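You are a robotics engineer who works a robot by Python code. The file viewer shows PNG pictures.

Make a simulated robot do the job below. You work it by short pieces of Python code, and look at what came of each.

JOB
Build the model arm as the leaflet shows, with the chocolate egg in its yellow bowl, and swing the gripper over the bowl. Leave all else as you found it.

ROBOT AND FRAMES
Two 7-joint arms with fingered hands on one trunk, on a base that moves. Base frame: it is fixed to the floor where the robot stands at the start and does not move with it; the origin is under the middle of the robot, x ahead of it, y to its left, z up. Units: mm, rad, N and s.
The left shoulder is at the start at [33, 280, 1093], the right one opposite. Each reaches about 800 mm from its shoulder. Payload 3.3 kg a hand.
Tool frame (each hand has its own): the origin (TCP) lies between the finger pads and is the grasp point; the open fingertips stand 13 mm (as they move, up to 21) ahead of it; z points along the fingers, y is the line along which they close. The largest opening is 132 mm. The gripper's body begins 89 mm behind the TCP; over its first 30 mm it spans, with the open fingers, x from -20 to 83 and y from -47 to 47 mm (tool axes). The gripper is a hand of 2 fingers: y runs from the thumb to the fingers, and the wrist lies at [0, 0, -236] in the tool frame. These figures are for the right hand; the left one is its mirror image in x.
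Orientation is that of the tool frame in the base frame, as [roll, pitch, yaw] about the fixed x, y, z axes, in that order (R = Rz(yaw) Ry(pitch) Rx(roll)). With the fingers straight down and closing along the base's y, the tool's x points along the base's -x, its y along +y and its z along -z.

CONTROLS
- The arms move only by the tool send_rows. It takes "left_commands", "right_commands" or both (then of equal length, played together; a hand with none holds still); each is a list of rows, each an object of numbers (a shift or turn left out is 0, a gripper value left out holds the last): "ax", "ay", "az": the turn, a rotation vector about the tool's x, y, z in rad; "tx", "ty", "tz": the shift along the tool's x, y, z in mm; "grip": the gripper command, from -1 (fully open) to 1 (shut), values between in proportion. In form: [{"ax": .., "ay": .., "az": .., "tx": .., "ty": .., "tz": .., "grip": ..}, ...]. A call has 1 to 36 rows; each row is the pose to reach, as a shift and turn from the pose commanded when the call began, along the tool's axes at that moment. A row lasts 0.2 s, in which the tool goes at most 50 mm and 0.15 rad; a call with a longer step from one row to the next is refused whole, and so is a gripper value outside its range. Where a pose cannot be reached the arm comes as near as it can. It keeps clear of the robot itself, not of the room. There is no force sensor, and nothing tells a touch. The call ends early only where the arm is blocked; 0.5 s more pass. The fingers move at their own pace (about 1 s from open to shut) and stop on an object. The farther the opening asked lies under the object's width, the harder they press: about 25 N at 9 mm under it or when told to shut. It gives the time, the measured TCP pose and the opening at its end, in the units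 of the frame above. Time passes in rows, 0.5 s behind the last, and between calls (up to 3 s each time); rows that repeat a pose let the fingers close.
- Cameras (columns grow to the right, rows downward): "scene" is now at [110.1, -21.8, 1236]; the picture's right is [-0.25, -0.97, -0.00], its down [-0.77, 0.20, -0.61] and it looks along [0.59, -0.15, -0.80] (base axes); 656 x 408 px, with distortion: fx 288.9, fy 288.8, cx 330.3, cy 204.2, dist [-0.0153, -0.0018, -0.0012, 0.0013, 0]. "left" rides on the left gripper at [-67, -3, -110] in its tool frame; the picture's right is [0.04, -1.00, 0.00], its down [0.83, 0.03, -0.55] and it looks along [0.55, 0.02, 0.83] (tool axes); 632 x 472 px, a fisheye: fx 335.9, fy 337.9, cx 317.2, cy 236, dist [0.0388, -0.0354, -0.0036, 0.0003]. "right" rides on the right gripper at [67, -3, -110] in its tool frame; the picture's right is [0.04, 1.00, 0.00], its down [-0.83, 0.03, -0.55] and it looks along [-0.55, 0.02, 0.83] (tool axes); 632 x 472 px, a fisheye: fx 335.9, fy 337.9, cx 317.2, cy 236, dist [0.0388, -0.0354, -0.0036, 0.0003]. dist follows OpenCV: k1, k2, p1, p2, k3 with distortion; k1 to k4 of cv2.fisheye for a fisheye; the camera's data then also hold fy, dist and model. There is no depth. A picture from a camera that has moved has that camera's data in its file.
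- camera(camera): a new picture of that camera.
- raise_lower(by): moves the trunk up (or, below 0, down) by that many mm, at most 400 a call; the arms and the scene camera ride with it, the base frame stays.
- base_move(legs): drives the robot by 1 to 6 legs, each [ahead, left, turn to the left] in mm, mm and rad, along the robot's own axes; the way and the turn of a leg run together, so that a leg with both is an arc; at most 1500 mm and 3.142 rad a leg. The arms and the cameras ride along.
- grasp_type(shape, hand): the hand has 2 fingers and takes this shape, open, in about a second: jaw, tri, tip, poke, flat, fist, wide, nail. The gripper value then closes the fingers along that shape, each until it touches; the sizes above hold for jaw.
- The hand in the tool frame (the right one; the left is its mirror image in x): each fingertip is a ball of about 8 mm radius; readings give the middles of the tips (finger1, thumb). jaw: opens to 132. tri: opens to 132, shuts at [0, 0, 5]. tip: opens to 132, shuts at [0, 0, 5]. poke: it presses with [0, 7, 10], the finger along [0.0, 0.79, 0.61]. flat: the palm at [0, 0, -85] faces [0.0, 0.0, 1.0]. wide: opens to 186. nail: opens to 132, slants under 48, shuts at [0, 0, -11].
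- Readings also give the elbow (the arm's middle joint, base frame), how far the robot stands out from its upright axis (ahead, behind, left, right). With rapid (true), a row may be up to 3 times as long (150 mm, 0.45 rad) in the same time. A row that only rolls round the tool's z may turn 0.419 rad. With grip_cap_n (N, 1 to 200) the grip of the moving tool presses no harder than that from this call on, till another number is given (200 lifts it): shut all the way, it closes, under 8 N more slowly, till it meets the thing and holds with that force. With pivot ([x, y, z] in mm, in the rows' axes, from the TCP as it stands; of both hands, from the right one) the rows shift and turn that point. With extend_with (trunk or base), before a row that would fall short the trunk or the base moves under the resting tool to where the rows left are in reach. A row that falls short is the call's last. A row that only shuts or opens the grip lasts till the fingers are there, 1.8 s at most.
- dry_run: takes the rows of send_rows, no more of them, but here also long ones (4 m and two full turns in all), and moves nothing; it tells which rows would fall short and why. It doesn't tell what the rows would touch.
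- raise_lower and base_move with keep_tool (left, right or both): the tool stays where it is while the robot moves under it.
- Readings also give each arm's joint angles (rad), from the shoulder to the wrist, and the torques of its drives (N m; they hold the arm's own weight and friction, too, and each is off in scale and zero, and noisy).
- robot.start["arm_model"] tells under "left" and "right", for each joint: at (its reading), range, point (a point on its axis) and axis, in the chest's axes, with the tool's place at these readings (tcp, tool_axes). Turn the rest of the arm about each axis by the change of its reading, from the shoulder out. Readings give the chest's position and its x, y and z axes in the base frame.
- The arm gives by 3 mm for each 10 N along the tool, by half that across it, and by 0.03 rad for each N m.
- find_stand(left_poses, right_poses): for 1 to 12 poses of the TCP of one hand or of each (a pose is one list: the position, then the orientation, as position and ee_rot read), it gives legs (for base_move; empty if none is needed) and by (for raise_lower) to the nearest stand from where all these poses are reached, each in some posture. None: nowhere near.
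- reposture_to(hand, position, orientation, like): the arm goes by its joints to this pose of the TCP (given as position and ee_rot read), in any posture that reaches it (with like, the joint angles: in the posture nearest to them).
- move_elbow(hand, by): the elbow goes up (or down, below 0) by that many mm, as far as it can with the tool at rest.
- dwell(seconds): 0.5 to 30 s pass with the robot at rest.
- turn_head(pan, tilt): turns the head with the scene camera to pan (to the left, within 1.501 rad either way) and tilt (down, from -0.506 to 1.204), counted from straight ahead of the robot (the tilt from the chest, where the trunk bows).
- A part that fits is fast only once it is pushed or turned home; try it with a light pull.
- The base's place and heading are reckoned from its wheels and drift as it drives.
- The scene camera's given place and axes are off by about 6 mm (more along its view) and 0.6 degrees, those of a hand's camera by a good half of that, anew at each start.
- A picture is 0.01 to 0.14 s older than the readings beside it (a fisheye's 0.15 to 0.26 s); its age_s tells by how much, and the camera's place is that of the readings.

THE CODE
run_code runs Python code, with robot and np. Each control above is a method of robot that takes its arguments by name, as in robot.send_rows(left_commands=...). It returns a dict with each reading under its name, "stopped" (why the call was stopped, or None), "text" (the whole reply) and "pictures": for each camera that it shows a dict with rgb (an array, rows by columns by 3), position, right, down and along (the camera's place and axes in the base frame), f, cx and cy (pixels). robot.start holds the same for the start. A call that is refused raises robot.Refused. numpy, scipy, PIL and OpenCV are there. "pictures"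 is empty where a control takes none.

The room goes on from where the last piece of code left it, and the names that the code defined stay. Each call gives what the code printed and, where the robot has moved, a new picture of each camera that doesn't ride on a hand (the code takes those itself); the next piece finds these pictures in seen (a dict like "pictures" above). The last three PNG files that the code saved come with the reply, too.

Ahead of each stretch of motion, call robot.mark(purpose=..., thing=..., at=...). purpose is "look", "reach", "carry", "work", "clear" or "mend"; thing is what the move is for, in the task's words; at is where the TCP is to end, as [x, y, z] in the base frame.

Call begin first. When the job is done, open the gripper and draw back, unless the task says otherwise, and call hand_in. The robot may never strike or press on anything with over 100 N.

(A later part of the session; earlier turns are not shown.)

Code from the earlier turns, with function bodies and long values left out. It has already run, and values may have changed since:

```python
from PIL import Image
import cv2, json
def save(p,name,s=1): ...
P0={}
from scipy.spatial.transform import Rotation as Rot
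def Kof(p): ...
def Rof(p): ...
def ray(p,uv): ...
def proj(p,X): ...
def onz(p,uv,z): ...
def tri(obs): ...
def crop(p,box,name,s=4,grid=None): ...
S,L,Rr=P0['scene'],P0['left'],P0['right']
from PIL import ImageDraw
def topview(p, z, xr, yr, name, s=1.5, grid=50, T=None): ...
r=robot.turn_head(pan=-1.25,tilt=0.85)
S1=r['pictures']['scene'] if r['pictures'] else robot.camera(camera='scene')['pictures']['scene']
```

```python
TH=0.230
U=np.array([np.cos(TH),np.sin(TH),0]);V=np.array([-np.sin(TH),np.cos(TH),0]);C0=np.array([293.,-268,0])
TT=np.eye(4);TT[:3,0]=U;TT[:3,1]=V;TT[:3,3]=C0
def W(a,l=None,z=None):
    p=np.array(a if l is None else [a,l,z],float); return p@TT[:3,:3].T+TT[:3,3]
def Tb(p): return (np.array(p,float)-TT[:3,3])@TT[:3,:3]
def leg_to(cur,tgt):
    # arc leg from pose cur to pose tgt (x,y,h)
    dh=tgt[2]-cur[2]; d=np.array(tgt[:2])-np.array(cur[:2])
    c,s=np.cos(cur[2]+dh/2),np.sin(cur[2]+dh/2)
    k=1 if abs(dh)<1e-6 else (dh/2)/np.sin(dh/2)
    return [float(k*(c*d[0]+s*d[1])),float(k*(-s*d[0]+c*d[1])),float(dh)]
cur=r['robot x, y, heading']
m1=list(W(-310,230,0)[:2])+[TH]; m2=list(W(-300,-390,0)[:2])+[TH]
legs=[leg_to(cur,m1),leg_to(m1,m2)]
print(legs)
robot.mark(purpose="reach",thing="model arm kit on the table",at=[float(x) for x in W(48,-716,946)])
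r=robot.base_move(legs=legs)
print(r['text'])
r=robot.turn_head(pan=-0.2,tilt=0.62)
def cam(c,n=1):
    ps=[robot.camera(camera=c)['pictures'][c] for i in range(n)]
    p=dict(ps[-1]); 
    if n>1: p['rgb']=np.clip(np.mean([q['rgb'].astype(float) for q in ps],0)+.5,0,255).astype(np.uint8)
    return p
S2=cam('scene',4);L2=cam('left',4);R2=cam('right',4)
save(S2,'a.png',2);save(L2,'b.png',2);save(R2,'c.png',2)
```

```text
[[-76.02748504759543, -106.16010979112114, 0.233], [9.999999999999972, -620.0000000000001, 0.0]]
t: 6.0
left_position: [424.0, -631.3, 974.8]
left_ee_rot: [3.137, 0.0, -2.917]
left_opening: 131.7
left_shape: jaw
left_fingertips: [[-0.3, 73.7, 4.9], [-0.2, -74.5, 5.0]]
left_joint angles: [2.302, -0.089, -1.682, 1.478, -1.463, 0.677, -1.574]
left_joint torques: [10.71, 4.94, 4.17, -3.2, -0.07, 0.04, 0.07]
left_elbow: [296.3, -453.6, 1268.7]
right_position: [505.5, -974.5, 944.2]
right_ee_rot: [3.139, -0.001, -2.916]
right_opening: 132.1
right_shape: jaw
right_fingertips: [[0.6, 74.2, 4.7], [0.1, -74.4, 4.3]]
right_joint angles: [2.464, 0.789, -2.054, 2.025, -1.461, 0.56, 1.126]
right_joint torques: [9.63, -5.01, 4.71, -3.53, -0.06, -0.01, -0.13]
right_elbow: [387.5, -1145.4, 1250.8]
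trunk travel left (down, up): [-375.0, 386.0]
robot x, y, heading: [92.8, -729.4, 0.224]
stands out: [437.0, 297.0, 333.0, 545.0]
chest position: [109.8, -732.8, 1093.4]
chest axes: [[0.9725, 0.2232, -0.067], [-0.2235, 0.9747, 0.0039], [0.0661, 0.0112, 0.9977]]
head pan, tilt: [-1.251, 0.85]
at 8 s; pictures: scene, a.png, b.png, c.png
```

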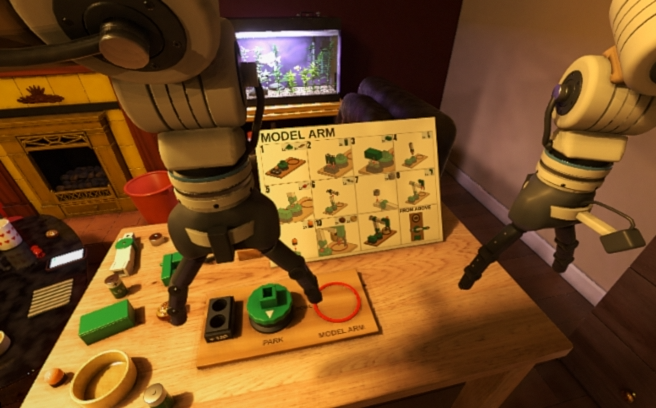

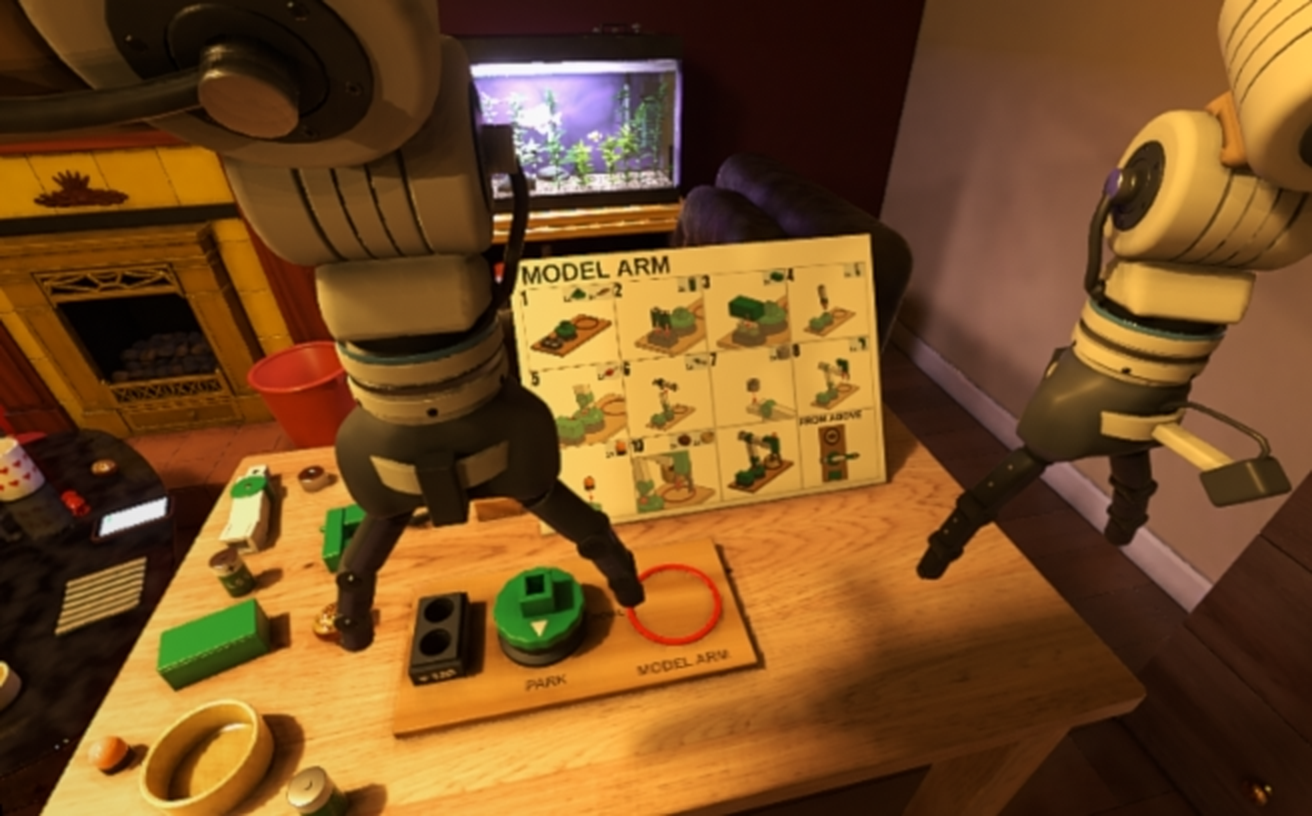

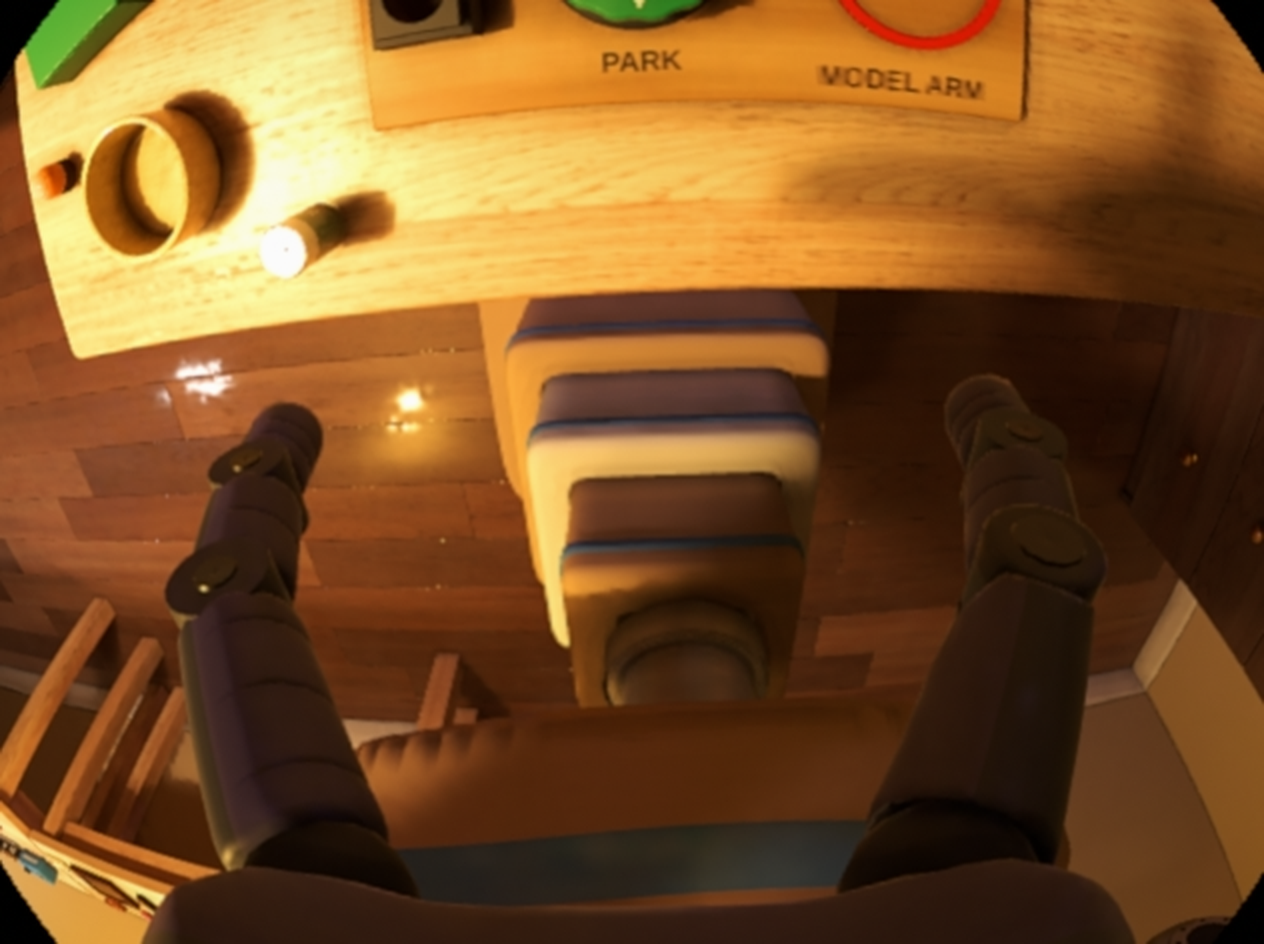

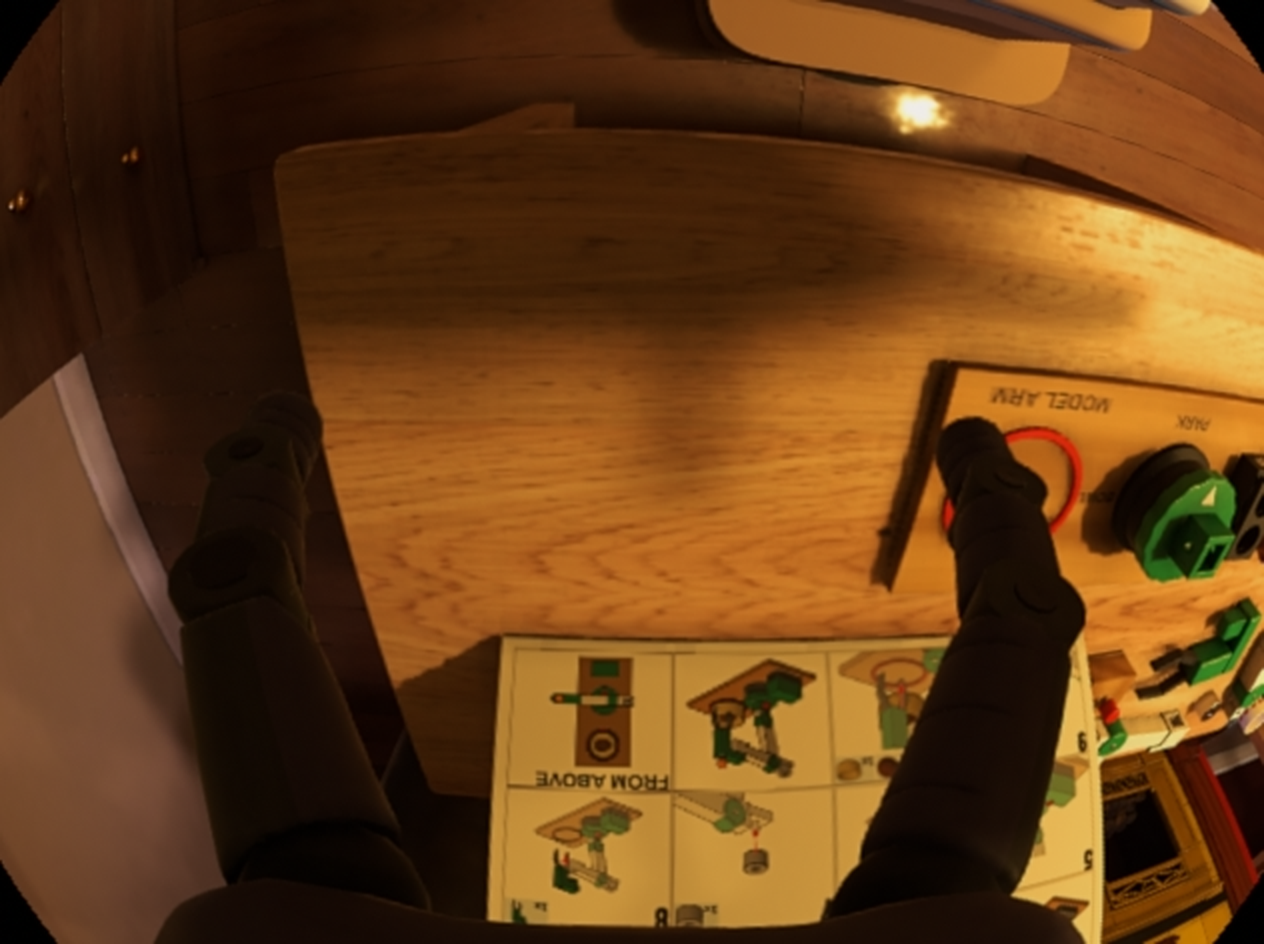

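```python
print(tri([(S2,(885/2,483/2)),(R2,(503/2,637/2))]))
print(tri([(S2,(758/2,665/2)),(R2,(958/2,366/2)),(L2,(1021/2,121/2))]))
print(tri([(S2,(539/2,628/2)),(R2,(1209/2,497/2))]))
print(tri([(S2,(833/2,439/2)),(R2,(603/2,745/2))]))
print(tri([(S2,(754/2,385/2)),(R2,(756/2,861/2))]))
crop(S2,(240,105,460,275),'a.png',6,20)
im=Image.fromarray(R2['rgb']).crop((230,300,570,472)).rotate(180).resize((340*4,172*4),Image.BICUBIC); im.save('b.png')
```

```text
(array([ 757.3, -988. ,  771.5]), [1.9, 3.8])
(array([ 517.6, -803. ,  766.8]), [4.0, 4.6, 2.6])
(array([ 521.6, -605.9,  806. ]), [2.5, 3.5])
(array([ 772.7, -917.9,  827.5]), [1.9, 3.9])
(array([ 793.4, -818.9,  887.4]), [0.9, 1.7])
at 8 s; pictures: a.png, b.png
```

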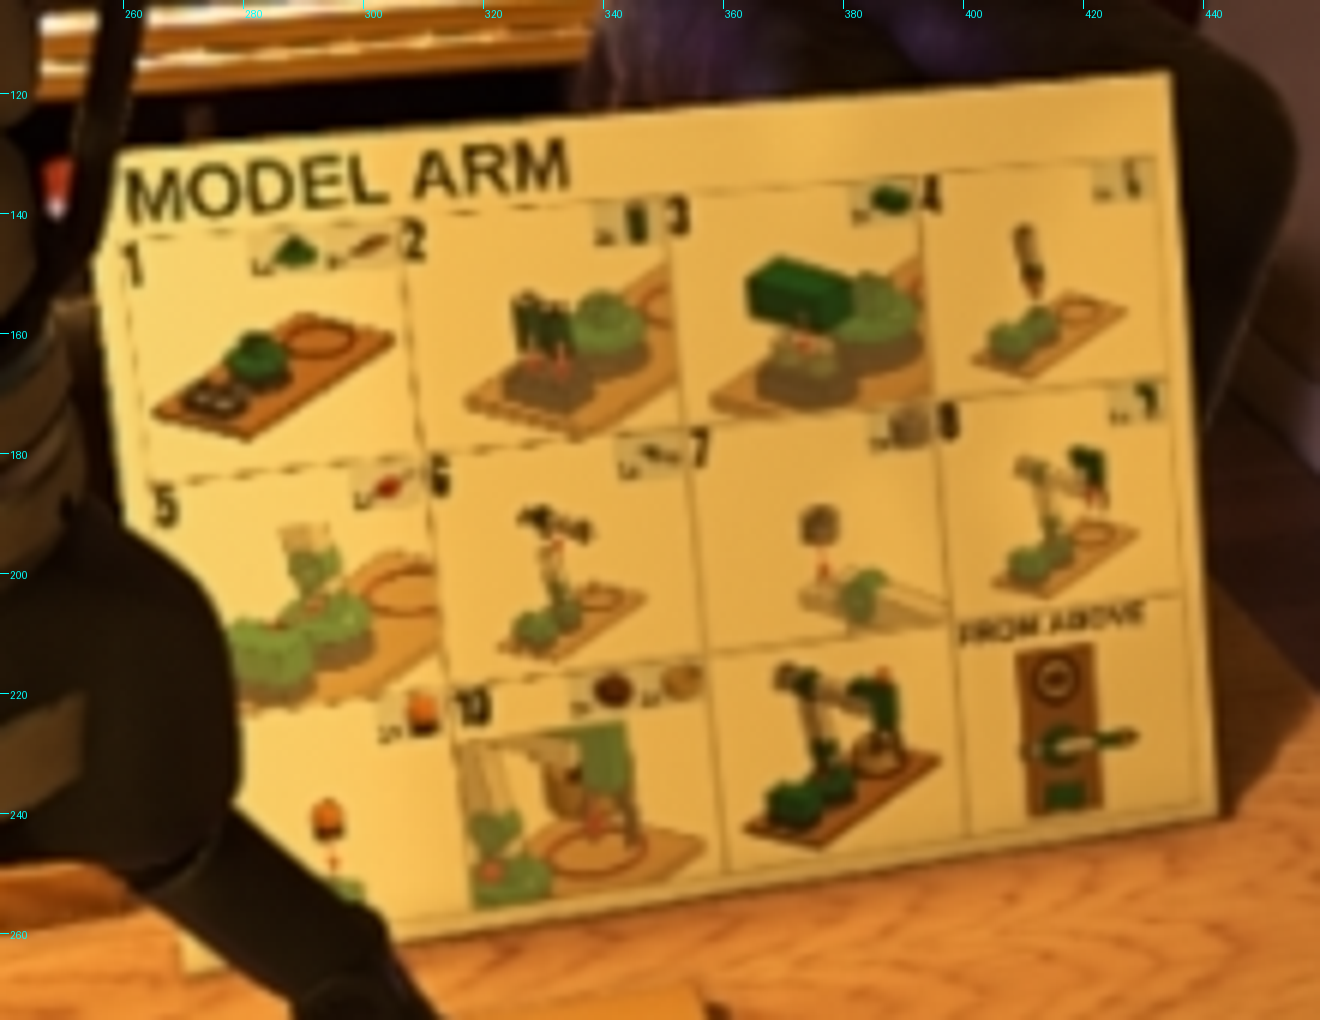

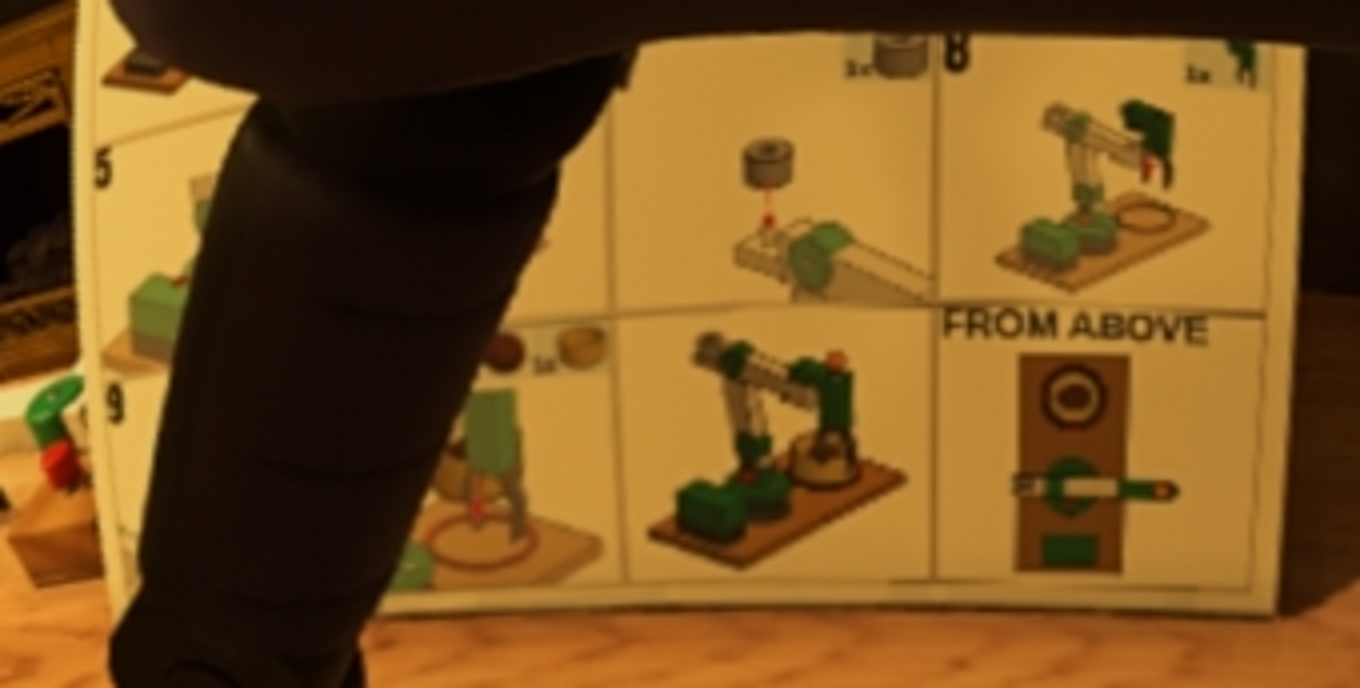

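```python
from scipy.optimize import least_squares
uv=np.array([(258.8,128.8),(434.5,116.0),(442.2,240.0),(270.0,266.3)])
def leaf(x):
    bl=np.array([x[0],x[1],763.]);ex=np.array([np.sin(x[2]),-np.cos(x[2]),0]);n=np.array([np.cos(x[2]),np.sin(x[2]),0])
    ey=n*np.sin(x[3])+np.array([0,0,1])*np.cos(x[3])
    return bl,ex,ey,np.array([bl+ey*x[5],bl+ey*x[5]+ex*x[4],bl+ex*x[4],bl])
f=least_squares(lambda x:(proj(S2,leaf(x)[3])-uv).ravel(),[670,-580,0.23,0.4,420,300]);print(f.x,f.x[2:4].tolist(),f.fun)
LF=f.x; print(Tb(leaf(LF)[3]))
def state():
    return robot.camera(camera='scene')
st=state(); print(st.keys())
print(st['text'])
```

```text
[ 671.3 -577.9    0.2    0.6  422.7  308.6] [0.21175853102894204, 0.5533161313654725] [-2.3 -0.2 -0.3  0.5  0.6  1.3  2.2 -1.5]
[[ 459.8 -391.  1025.5]
 [ 452.1 -813.6 1025.5]
 [ 290.  -810.6  763. ]
 [ 297.7 -388.   763. ]]
dict_keys(['stopped', 'text', 'taken', 'pictures'])
taken
at 8 s; pictures: none, as the robot has not moved
```

```python
LAST=r
CMD={}
def meas(h,r=None):
    r=r or LAST
    return np.array(r[h+'_position'],float),Rot.from_euler('xyz',r[h+'_ee_rot']).as_matrix()
def sync(h=None):
    for k in ([h] if h else ['left','right']): CMD[k]=meas(k)
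GRIP={'left':-1.,'right':-1.}
sync()
def Rz(a): return Rot.from_rotvec([0,0,a]).as_matrix()
def Rv(v,a): v=np.array(v,float); return Rot.from_rotvec(v/np.linalg.norm(v)*a).as_matrix()
RD=np.diag([-1.,1,-1])
RT=TT[:3,:3]
def down(yaw=0,pitch=0,roll=0):
    # tool down in the table frame, then turned by yaw about z; pitch tips the fingers toward table +a, roll toward +l
    return RT@Rv([0,1,0],-pitch)@Rv([1,0,0],roll)@Rz(yaw)@RD
def interp(p0,R0,g0,way,vmax=45,wmax=0.14):
    out=[]
    for w in way:
        p,R=w[0],w[1]; p=np.array(p,float); g=w[2] if len(w)>2 and w[2] is not None else g0
        v=w[3] if len(w)>3 and w[3] else vmax
        rv=Rot.from_matrix(R0.T@R).as_rotvec()
        n=int(max(1,np.ceil(np.linalg.norm(p-p0)/v),np.ceil(np.linalg.norm(rv)/wmax)))
        for i in range(1,n+1):
            t=i/n; out.append((p0+(p-p0)*t,R0@Rot.from_rotvec(rv*t).as_matrix(),g0+(g-g0)*t))
        p0,R0,g0=p,R,g
    return out
def torows(p0,R0,poses):
    rows=[]
    for p,R,g in poses:
        t=R0.T@(p-p0);a=Rot.from_matrix(R0.T@R).as_rotvec()
        rows.append(dict(tx=float(t[0]),ty=float(t[1]),tz=float(t[2]),ax=float(a[0]),ay=float(a[1]),az=float(a[2]),grip=float(np.clip(g,-1,1))))
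    return rows
def rep(r,hs=('left','right')):
    print('stopped:',r['stopped'],'t',r['t'])
    for h in hs:
        p,R=meas(h,r); e=Rot.from_matrix(R@CMD[h][1].T).as_rotvec()
        print(h,'pos(T)',Tb(p),'err(T)',(p-CMD[h][0])@RT,'roterr',np.round(e@RT,3).tolist(),'open',r[h+'_opening'],'q',r[h+'_joint angles'])
def play(d,**kw):
    global LAST
    n=max(len(v) for v in d.values())
    d={h:v+[v[-1]]*(n-len(v)) for h,v in d.items()}
    for i in range(0,n,36):
        a={h+'_commands':torows(*CMD[h],v[i:i+36]) for h,v in d.items()}
        r=robot.send_rows(**a,**kw); LAST=r
        if r['stopped']:
            print(r['text']); 
            for h in d: sync(h); GRIP[h]=d[h][i:i+36][-1][2]
            break
        for h,v in d.items():
            e=v[i:i+36][-1]; CMD[h]=(e[0],e[1]); GRIP[h]=e[2]
    rep(r,list(d)); return r
def go(h,way,vmax=45,wmax=0.14,**kw):
    return play({h:interp(*CMD[h],GRIP[h],way,vmax,wmax)},**kw)
def dry(h,way):
    poses=[(np.array(w[0],float),w[1],GRIP[h]) for w in way]
    r=robot.dry_run(**{h+'_commands':torows(*CMD[h],poses)}); print(r['text']); return r
def mark(purpose,thing,at): robot.mark(purpose=purpose,thing=thing,at=[float(x) for x in at])
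def base_to(a,l,h=TH,**kw):
    global LAST
    cur=LAST['robot x, y, heading']
    LAST=robot.base_move(legs=[leg_to(cur,list(W(a,l,0)[:2])+[h])],**kw); sync()
    b=LAST['robot x, y, heading']; print('base',LAST['stopped'],Tb([b[0],b[1],0]),b[2]); return LAST
mark('reach','model arm kit on the table',W(165,-700,944))
base_to(-185,-370)
Rl=down(0,np.radians(24))
dry('right',[(W(300,-706,950),Rl),(W(300,-495,950),Rl)])
```

```text
base None [-184.8 -371.4    0. ] 0.23
every row is in reach
right fingertips at the last pose, as now bent (base frame): [[683.0, -608.0, 946.0], [717.0, -752.0, 946.0]]
at 9 s; pictures: scene
```

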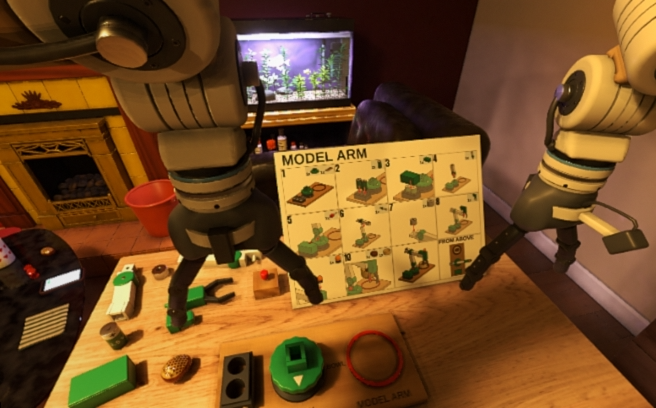

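```python
mark('look','leaflet',W(300,-700,950))
go('right',[(W(300,-700,950),Rl)])
robot.dwell(seconds=0.5) if False else None
RA=cam('right',4)
def leafview(p,name,x0=0,x1=425,y0=0,y1=310,s=3.5):
    bl,ex,ey,_=leaf(LF)
    xs=x0+(np.arange(int((x1-x0)*s))+.5)/s; ys=y1-(np.arange(int((y1-y0)*s))+.5)/s
    X,Y=np.meshgrid(xs,ys)
    Pw=bl+X.reshape(-1,1)*ex+Y.reshape(-1,1)*ey
    uv=proj(p,Pw).reshape(X.shape+(2,)).astype(np.float32)
    im=cv2.remap(p['rgb'],uv[...,0],uv[...,1],cv2.INTER_LANCZOS4).astype(float)
    wh=np.percentile(im.reshape(-1,3),90,axis=0)
    im=np.clip(im/wh*235,0,255).astype(np.uint8)
    Image.fromarray(im).save(name)
save(RA,'a.png',2)
leafview(RA,'b.png',190,440,0,300,4.5)
```

```text
stopped: None t 11.1
right pos(T) [ 301.1 -699.   950. ] err(T) [1.1 1.  0. ] roterr [-0.002, 0.002, -0.003] open 132.1 q [2.429, 0.742, -2.18, 1.868, -1.164, 0.161, 1.073]
at 11 s; pictures: scene, a.png, b.png
```

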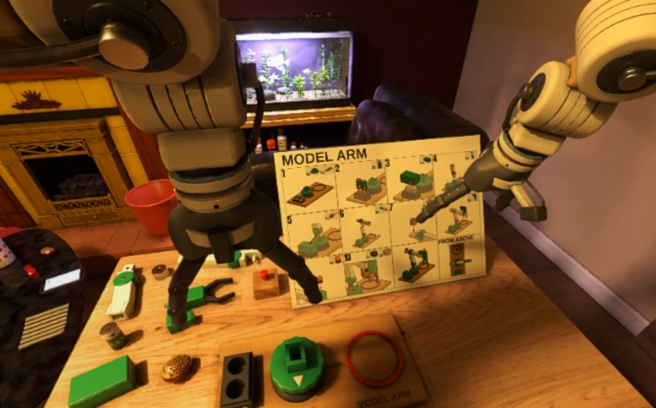

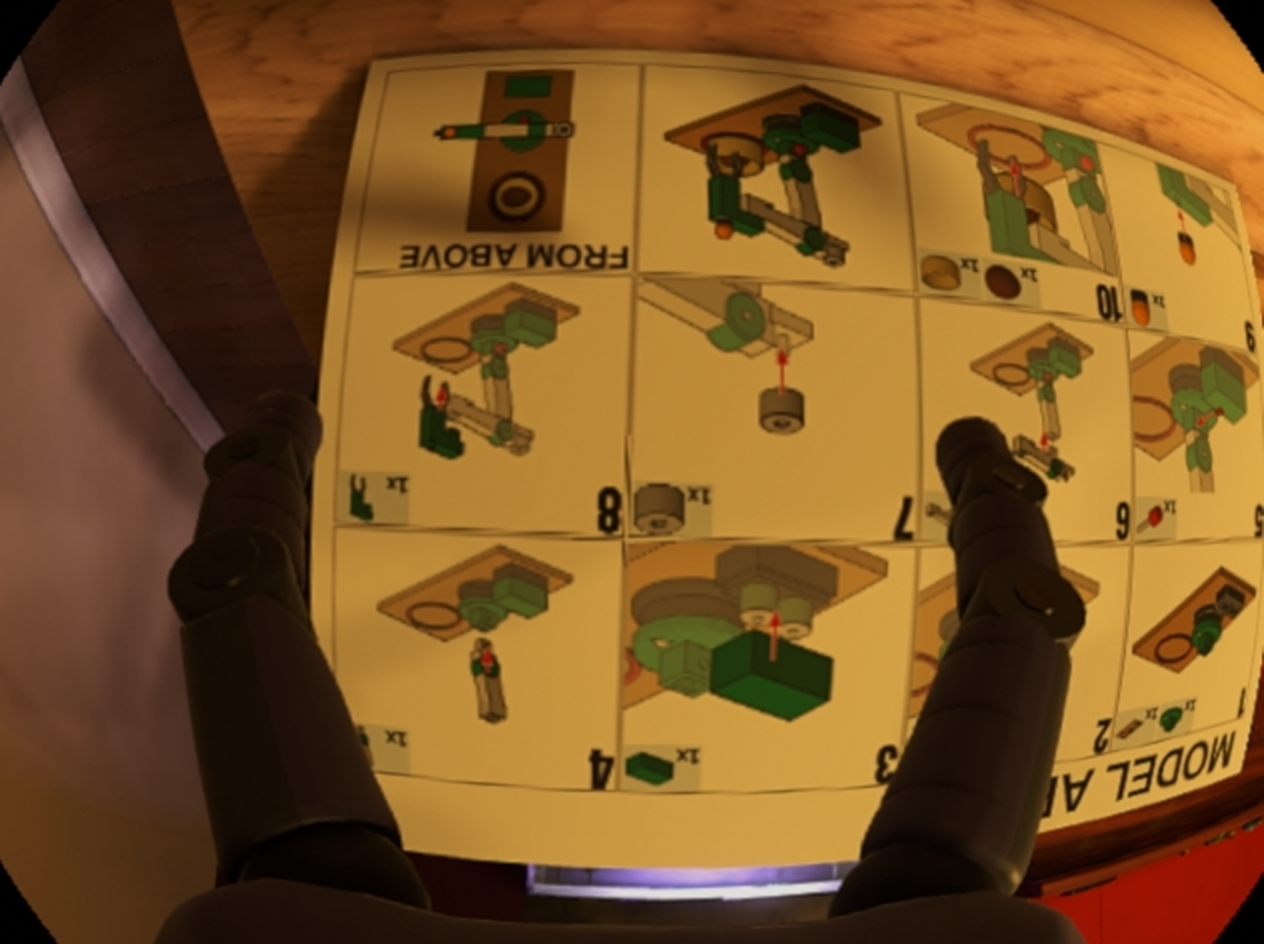

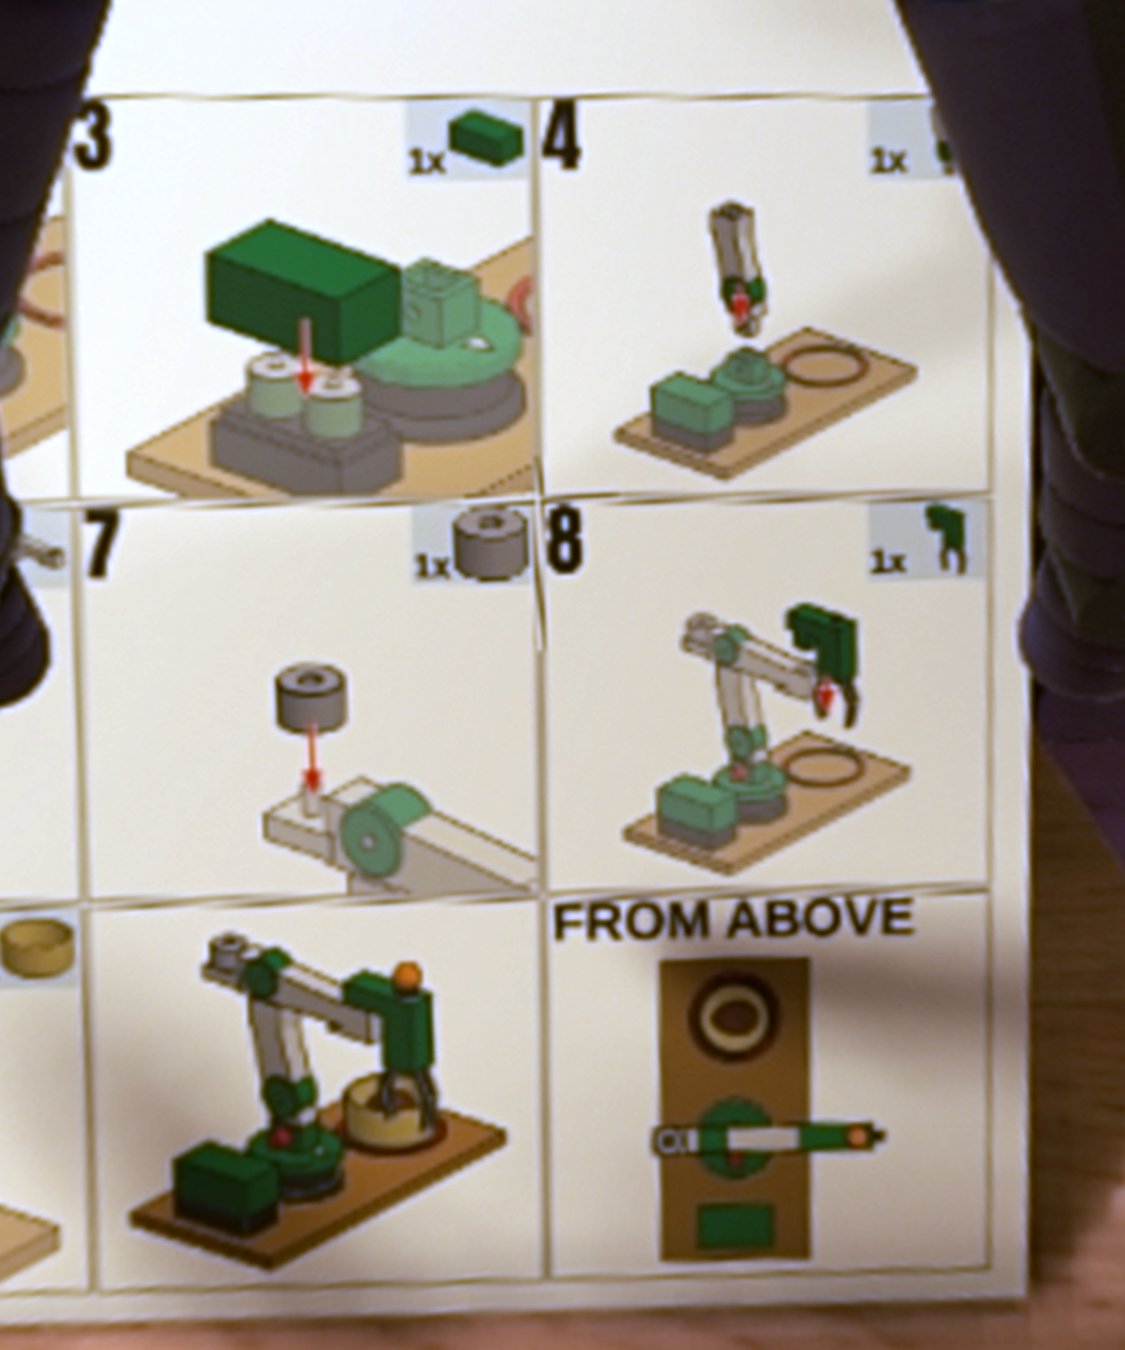

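```python
S3=cam('scene',4);L3=cam('left',4)
print(Tb(tri([(S2,(310/2,790/2)),(L2,(283/2,252/2))])[0]))
mark('look','leaflet',W(300,-495,950))
play({'right':interp(*CMD['right'],-1,[(W(300,-495,950),Rl)],35),'left':interp(*CMD['left'],-1,[(W(75,-219,915),down(0),-0.3)],30)})
RB=cam('right',4); L4=cam('left',4)
leafview(RB,'b.png',-15,235,0,300,4.5)
save(L4,'c.png',2); save(L3,'a.png',2)
```

```text
[  48.8 -208.7  788. ]
stopped: None t 13.5
right pos(T) [ 299.1 -493.   953.3] err(T) [-0.9  2.   3.3] roterr [-0.003, 0.004, -0.002] open 132.1 q [2.306, 0.159, -1.96, 1.689, -1.201, 0.206, 1.52]
left pos(T) [  75.2 -217.9  914.5] err(T) [ 0.2  1.1 -0.5] roterr [-0.0, 0.002, -0.001] open 83.2 q [2.339, 0.367, -1.735, 2.374, -1.141, 0.517, -1.075]
at 13 s; pictures: scene, b.png, c.png, a.png
```

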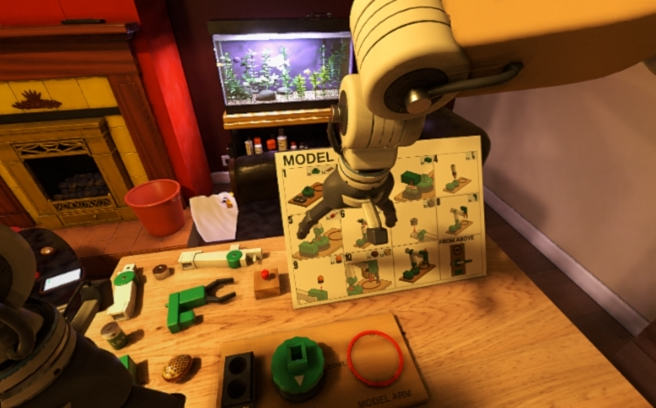

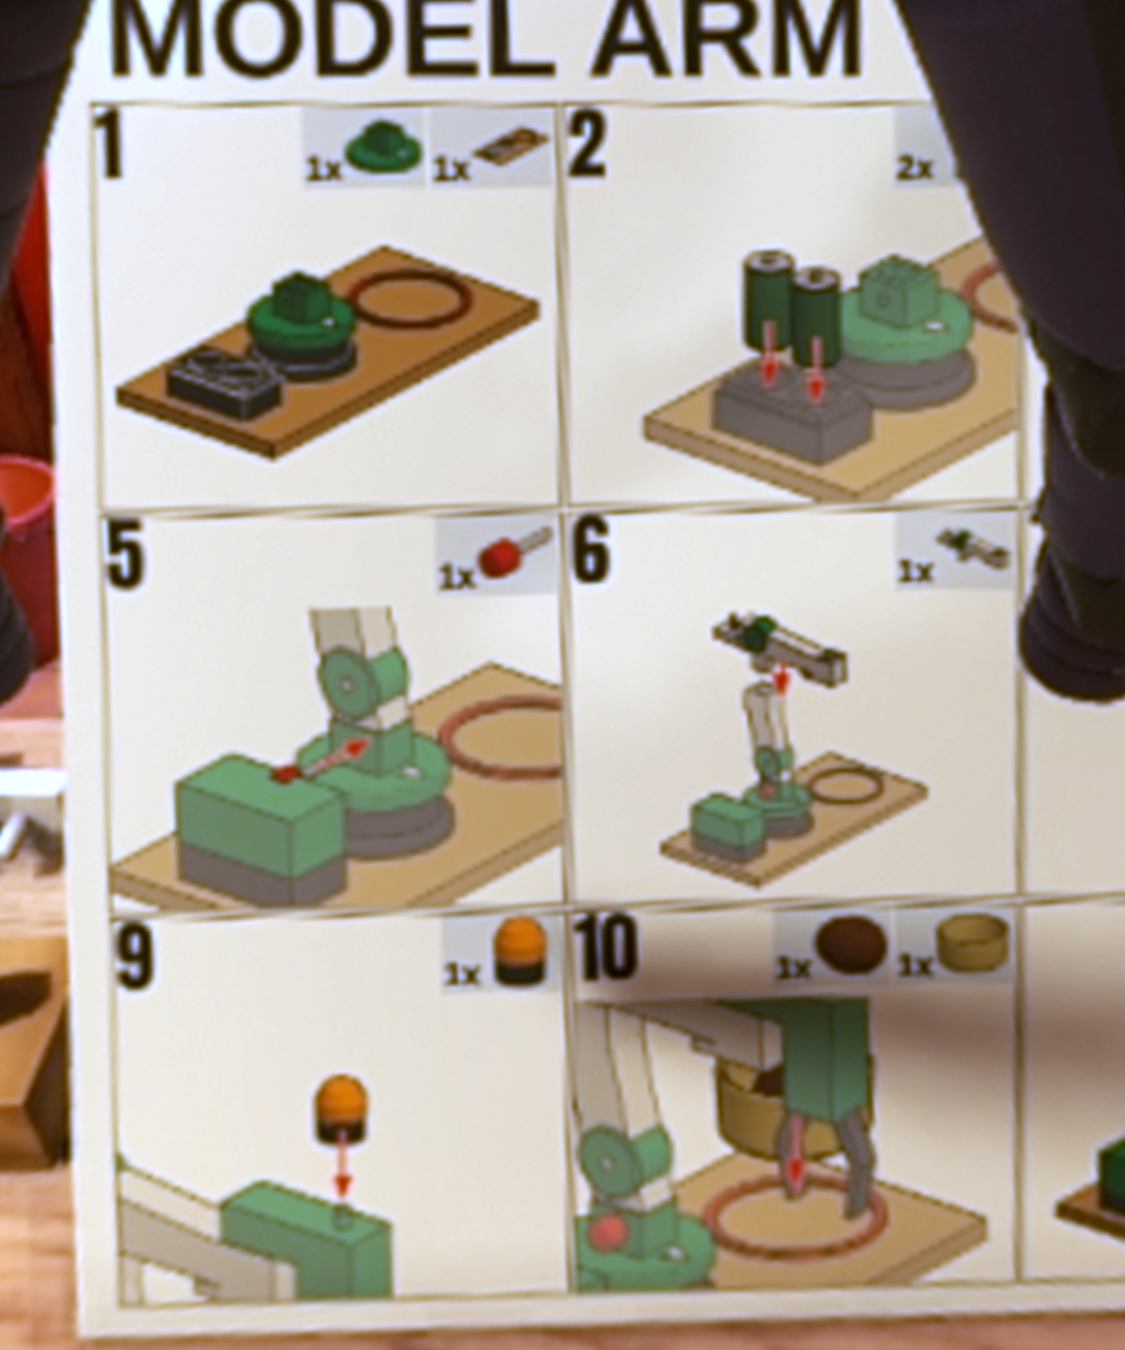

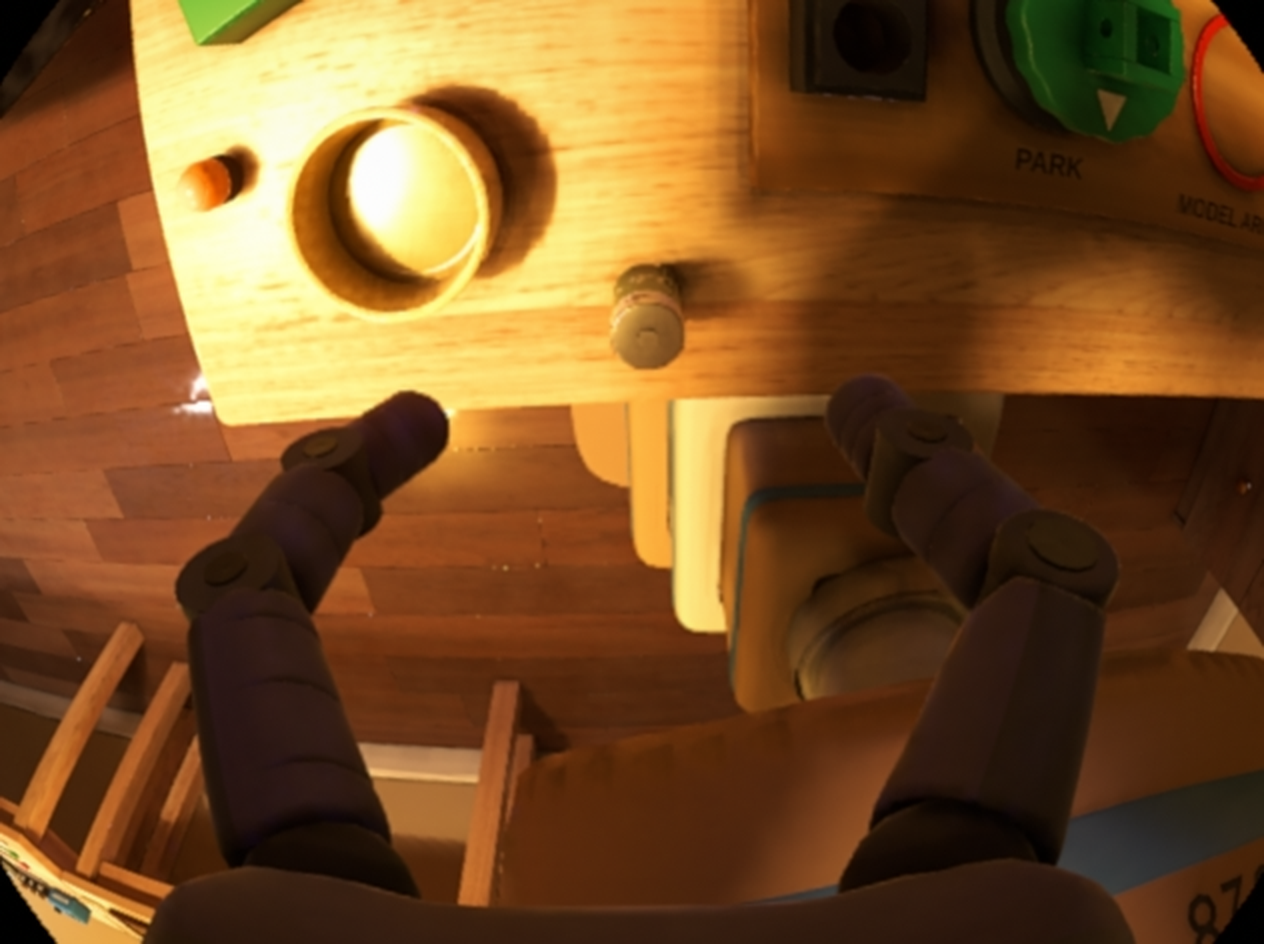

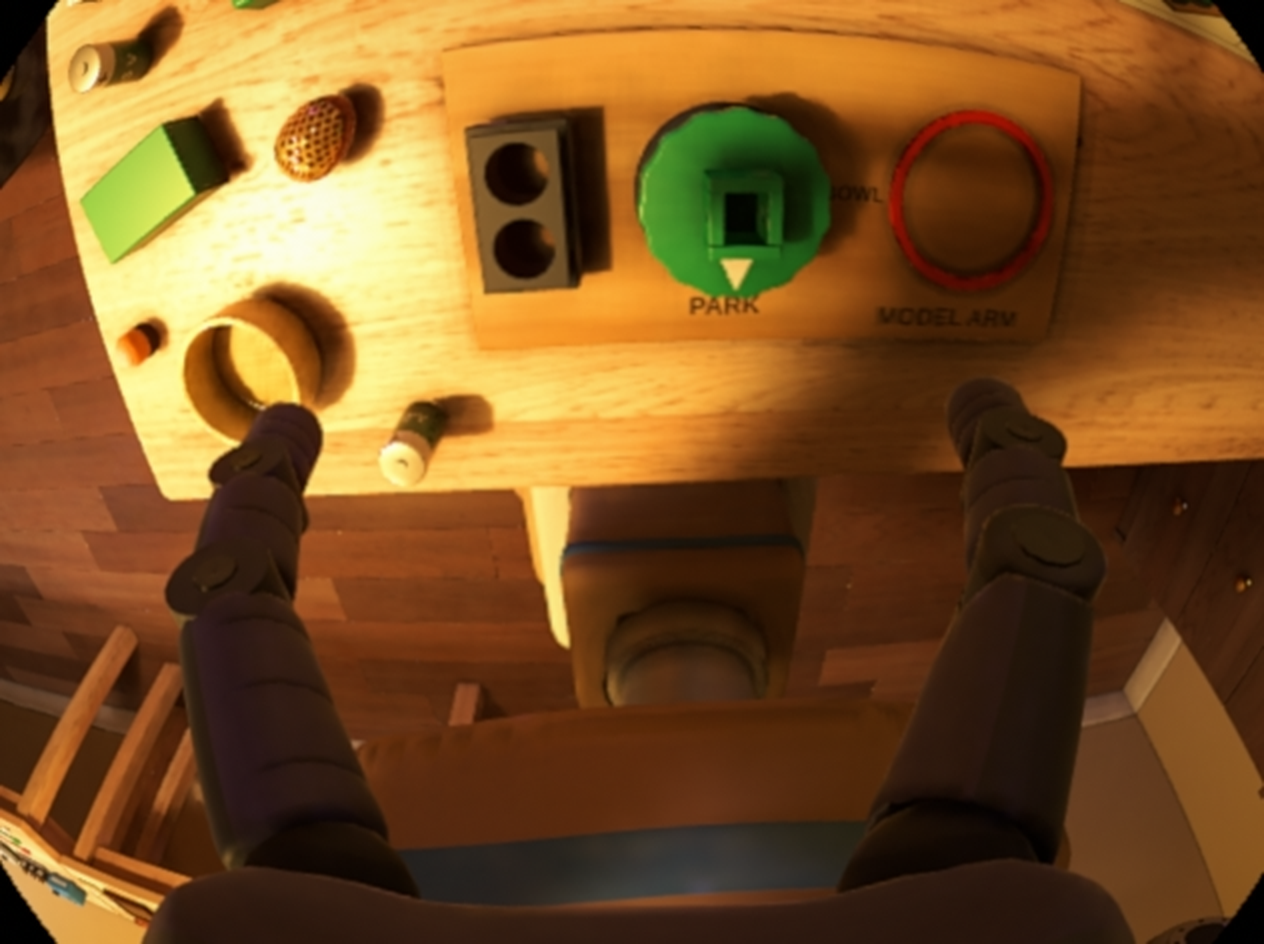

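```python
import pickle
def tag(p,h,r):
    p['hand']=h; p['tcp']=meas(h,r); p['tips']=np.array(r[h+'_fingertips']); return p
tag(L4,'left',LAST);tag(RB,'right',LAST);tag(P0['left'],'left',robot.start);tag(P0['right'],'right',robot.start)
np.set_printoptions(precision=2)
for p in [L4,P0['left'],RB,P0['right']]:
    t,R=p['tcp']; print(R.T@(p['position']-t), (R.T@Rof(p)).round(4).tolist(),p['tips'].tolist())
def sph_outline(p,c,r,n=60):
    o=np.array(p['position']);d=c-o;D=np.linalg.norm(d);d/=D
    e1=np.cross(d,[0.3,0.2,1]);e1/=np.linalg.norm(e1);e2=np.cross(d,e1)
    a=np.linspace(0,2*np.pi,n);s=r/D
    return proj(p,o+100*(np.sqrt(1-s*s)*d+s*(np.cos(a)[:,None]*e1+np.sin(a)[:,None]*e2)))
def show(p,box,name,s=6,lines=(),pts=(),gamma=1,grid=10,rot=0):
    x0,y0,x1,y1=[int(round(b)) for b in box]
    a=p['rgb']
    if gamma!=1: a=(255*(a/255.)**gamma).astype(np.uint8)
    im=Image.fromarray(a).crop((x0,y0,x1,y1)).resize((int((x1-x0)*s),int((y1-y0)*s)),Image.BICUBIC)
    d=ImageDraw.Draw(im)
    for ln in lines:
        col=(0,255,255)
        if isinstance(ln,tuple): ln,col=ln
        q=(np.array(ln)-[x0,y0]+.5)*s; d.line([tuple(x) for x in q],fill=col)
    for q in pts:
        q=(np.array(q)-[x0,y0]+.5)*s; d.line([(q[0]-5,q[1]),(q[0]+5,q[1])],fill=(255,0,255)); d.line([(q[0],q[1]-5),(q[0],q[1]+5)],fill=(255,0,255))
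    if grid:
        for x in range((x0//grid+1)*grid,x1,grid):
            X=(x-x0+.5)*s; d.line([(X,0),(X,6)],fill=(255,255,255)); d.text((X-8,7),str(x),fill=(255,255,255))
        for y in range((y0//grid+1)*grid,y1,grid):
            Y=(y-y0+.5)*s; d.line([(0,Y),(6,Y)],fill=(255,255,255)); d.text((8,Y-5),str(y),fill=(255,255,255))
    if name: im.save(name)
    return im
def tile(ims,name,cols=2):
    w=max(i.width for i in ims);h=max(i.height for i in ims);rows=(len(ims)+cols-1)//cols
    o=Image.new('RGB',(w*cols,h*rows))
    for k,i in enumerate(ims): o.paste(i,((k%cols)*w,(k//cols)*h))
    o.save(name)
ims=[]
for p in [L4,P0['left'],RB]:
    t,R=p['tcp']
    for tp in p['tips']:
        c=t+R@tp; u=proj(p,c)
        ims.append(show(p,(u[0]-40,u[1]-35,u[0]+40,u[1]+35),None,6,[sph_outline(p,c,8)],[u],0.6))
tile(ims,'a.png')
```

```text
[ -64.99   -4.85 -110.23] [[0.041, 0.8329, 0.5519], [-0.9992, 0.0334, 0.0238], [0.0014, -0.5524, 0.8336]] [[-0.5, 50.2, 6.4], [-0.4, -52.0, 5.3]]
[ -65.49   -3.75 -113.08] [[0.0384, 0.8325, 0.5527], [-0.9993, 0.0327, 0.0201], [-0.0014, -0.5531, 0.8331]] [[-0.3, 73.7, 4.9], [-0.2, -74.5, 5.0]]
[  66.15   -1.7  -108.37] [[0.0412, -0.8314, -0.5542], [0.9992, 0.0349, 0.0218], [0.0012, -0.5546, 0.8321]] [[0.6, 74.2, 4.7], [0.1, -74.4, 4.3]]
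[  66.01   -2.96 -110.14] [[0.0416, -0.8337, -0.5507], [0.9991, 0.0345, 0.0232], [-0.0003, -0.5512, 0.8344]] [[0.6, 74.2, 4.7], [0.1, -74.4, 4.3]]
at 13 s; pictures: a.png
```

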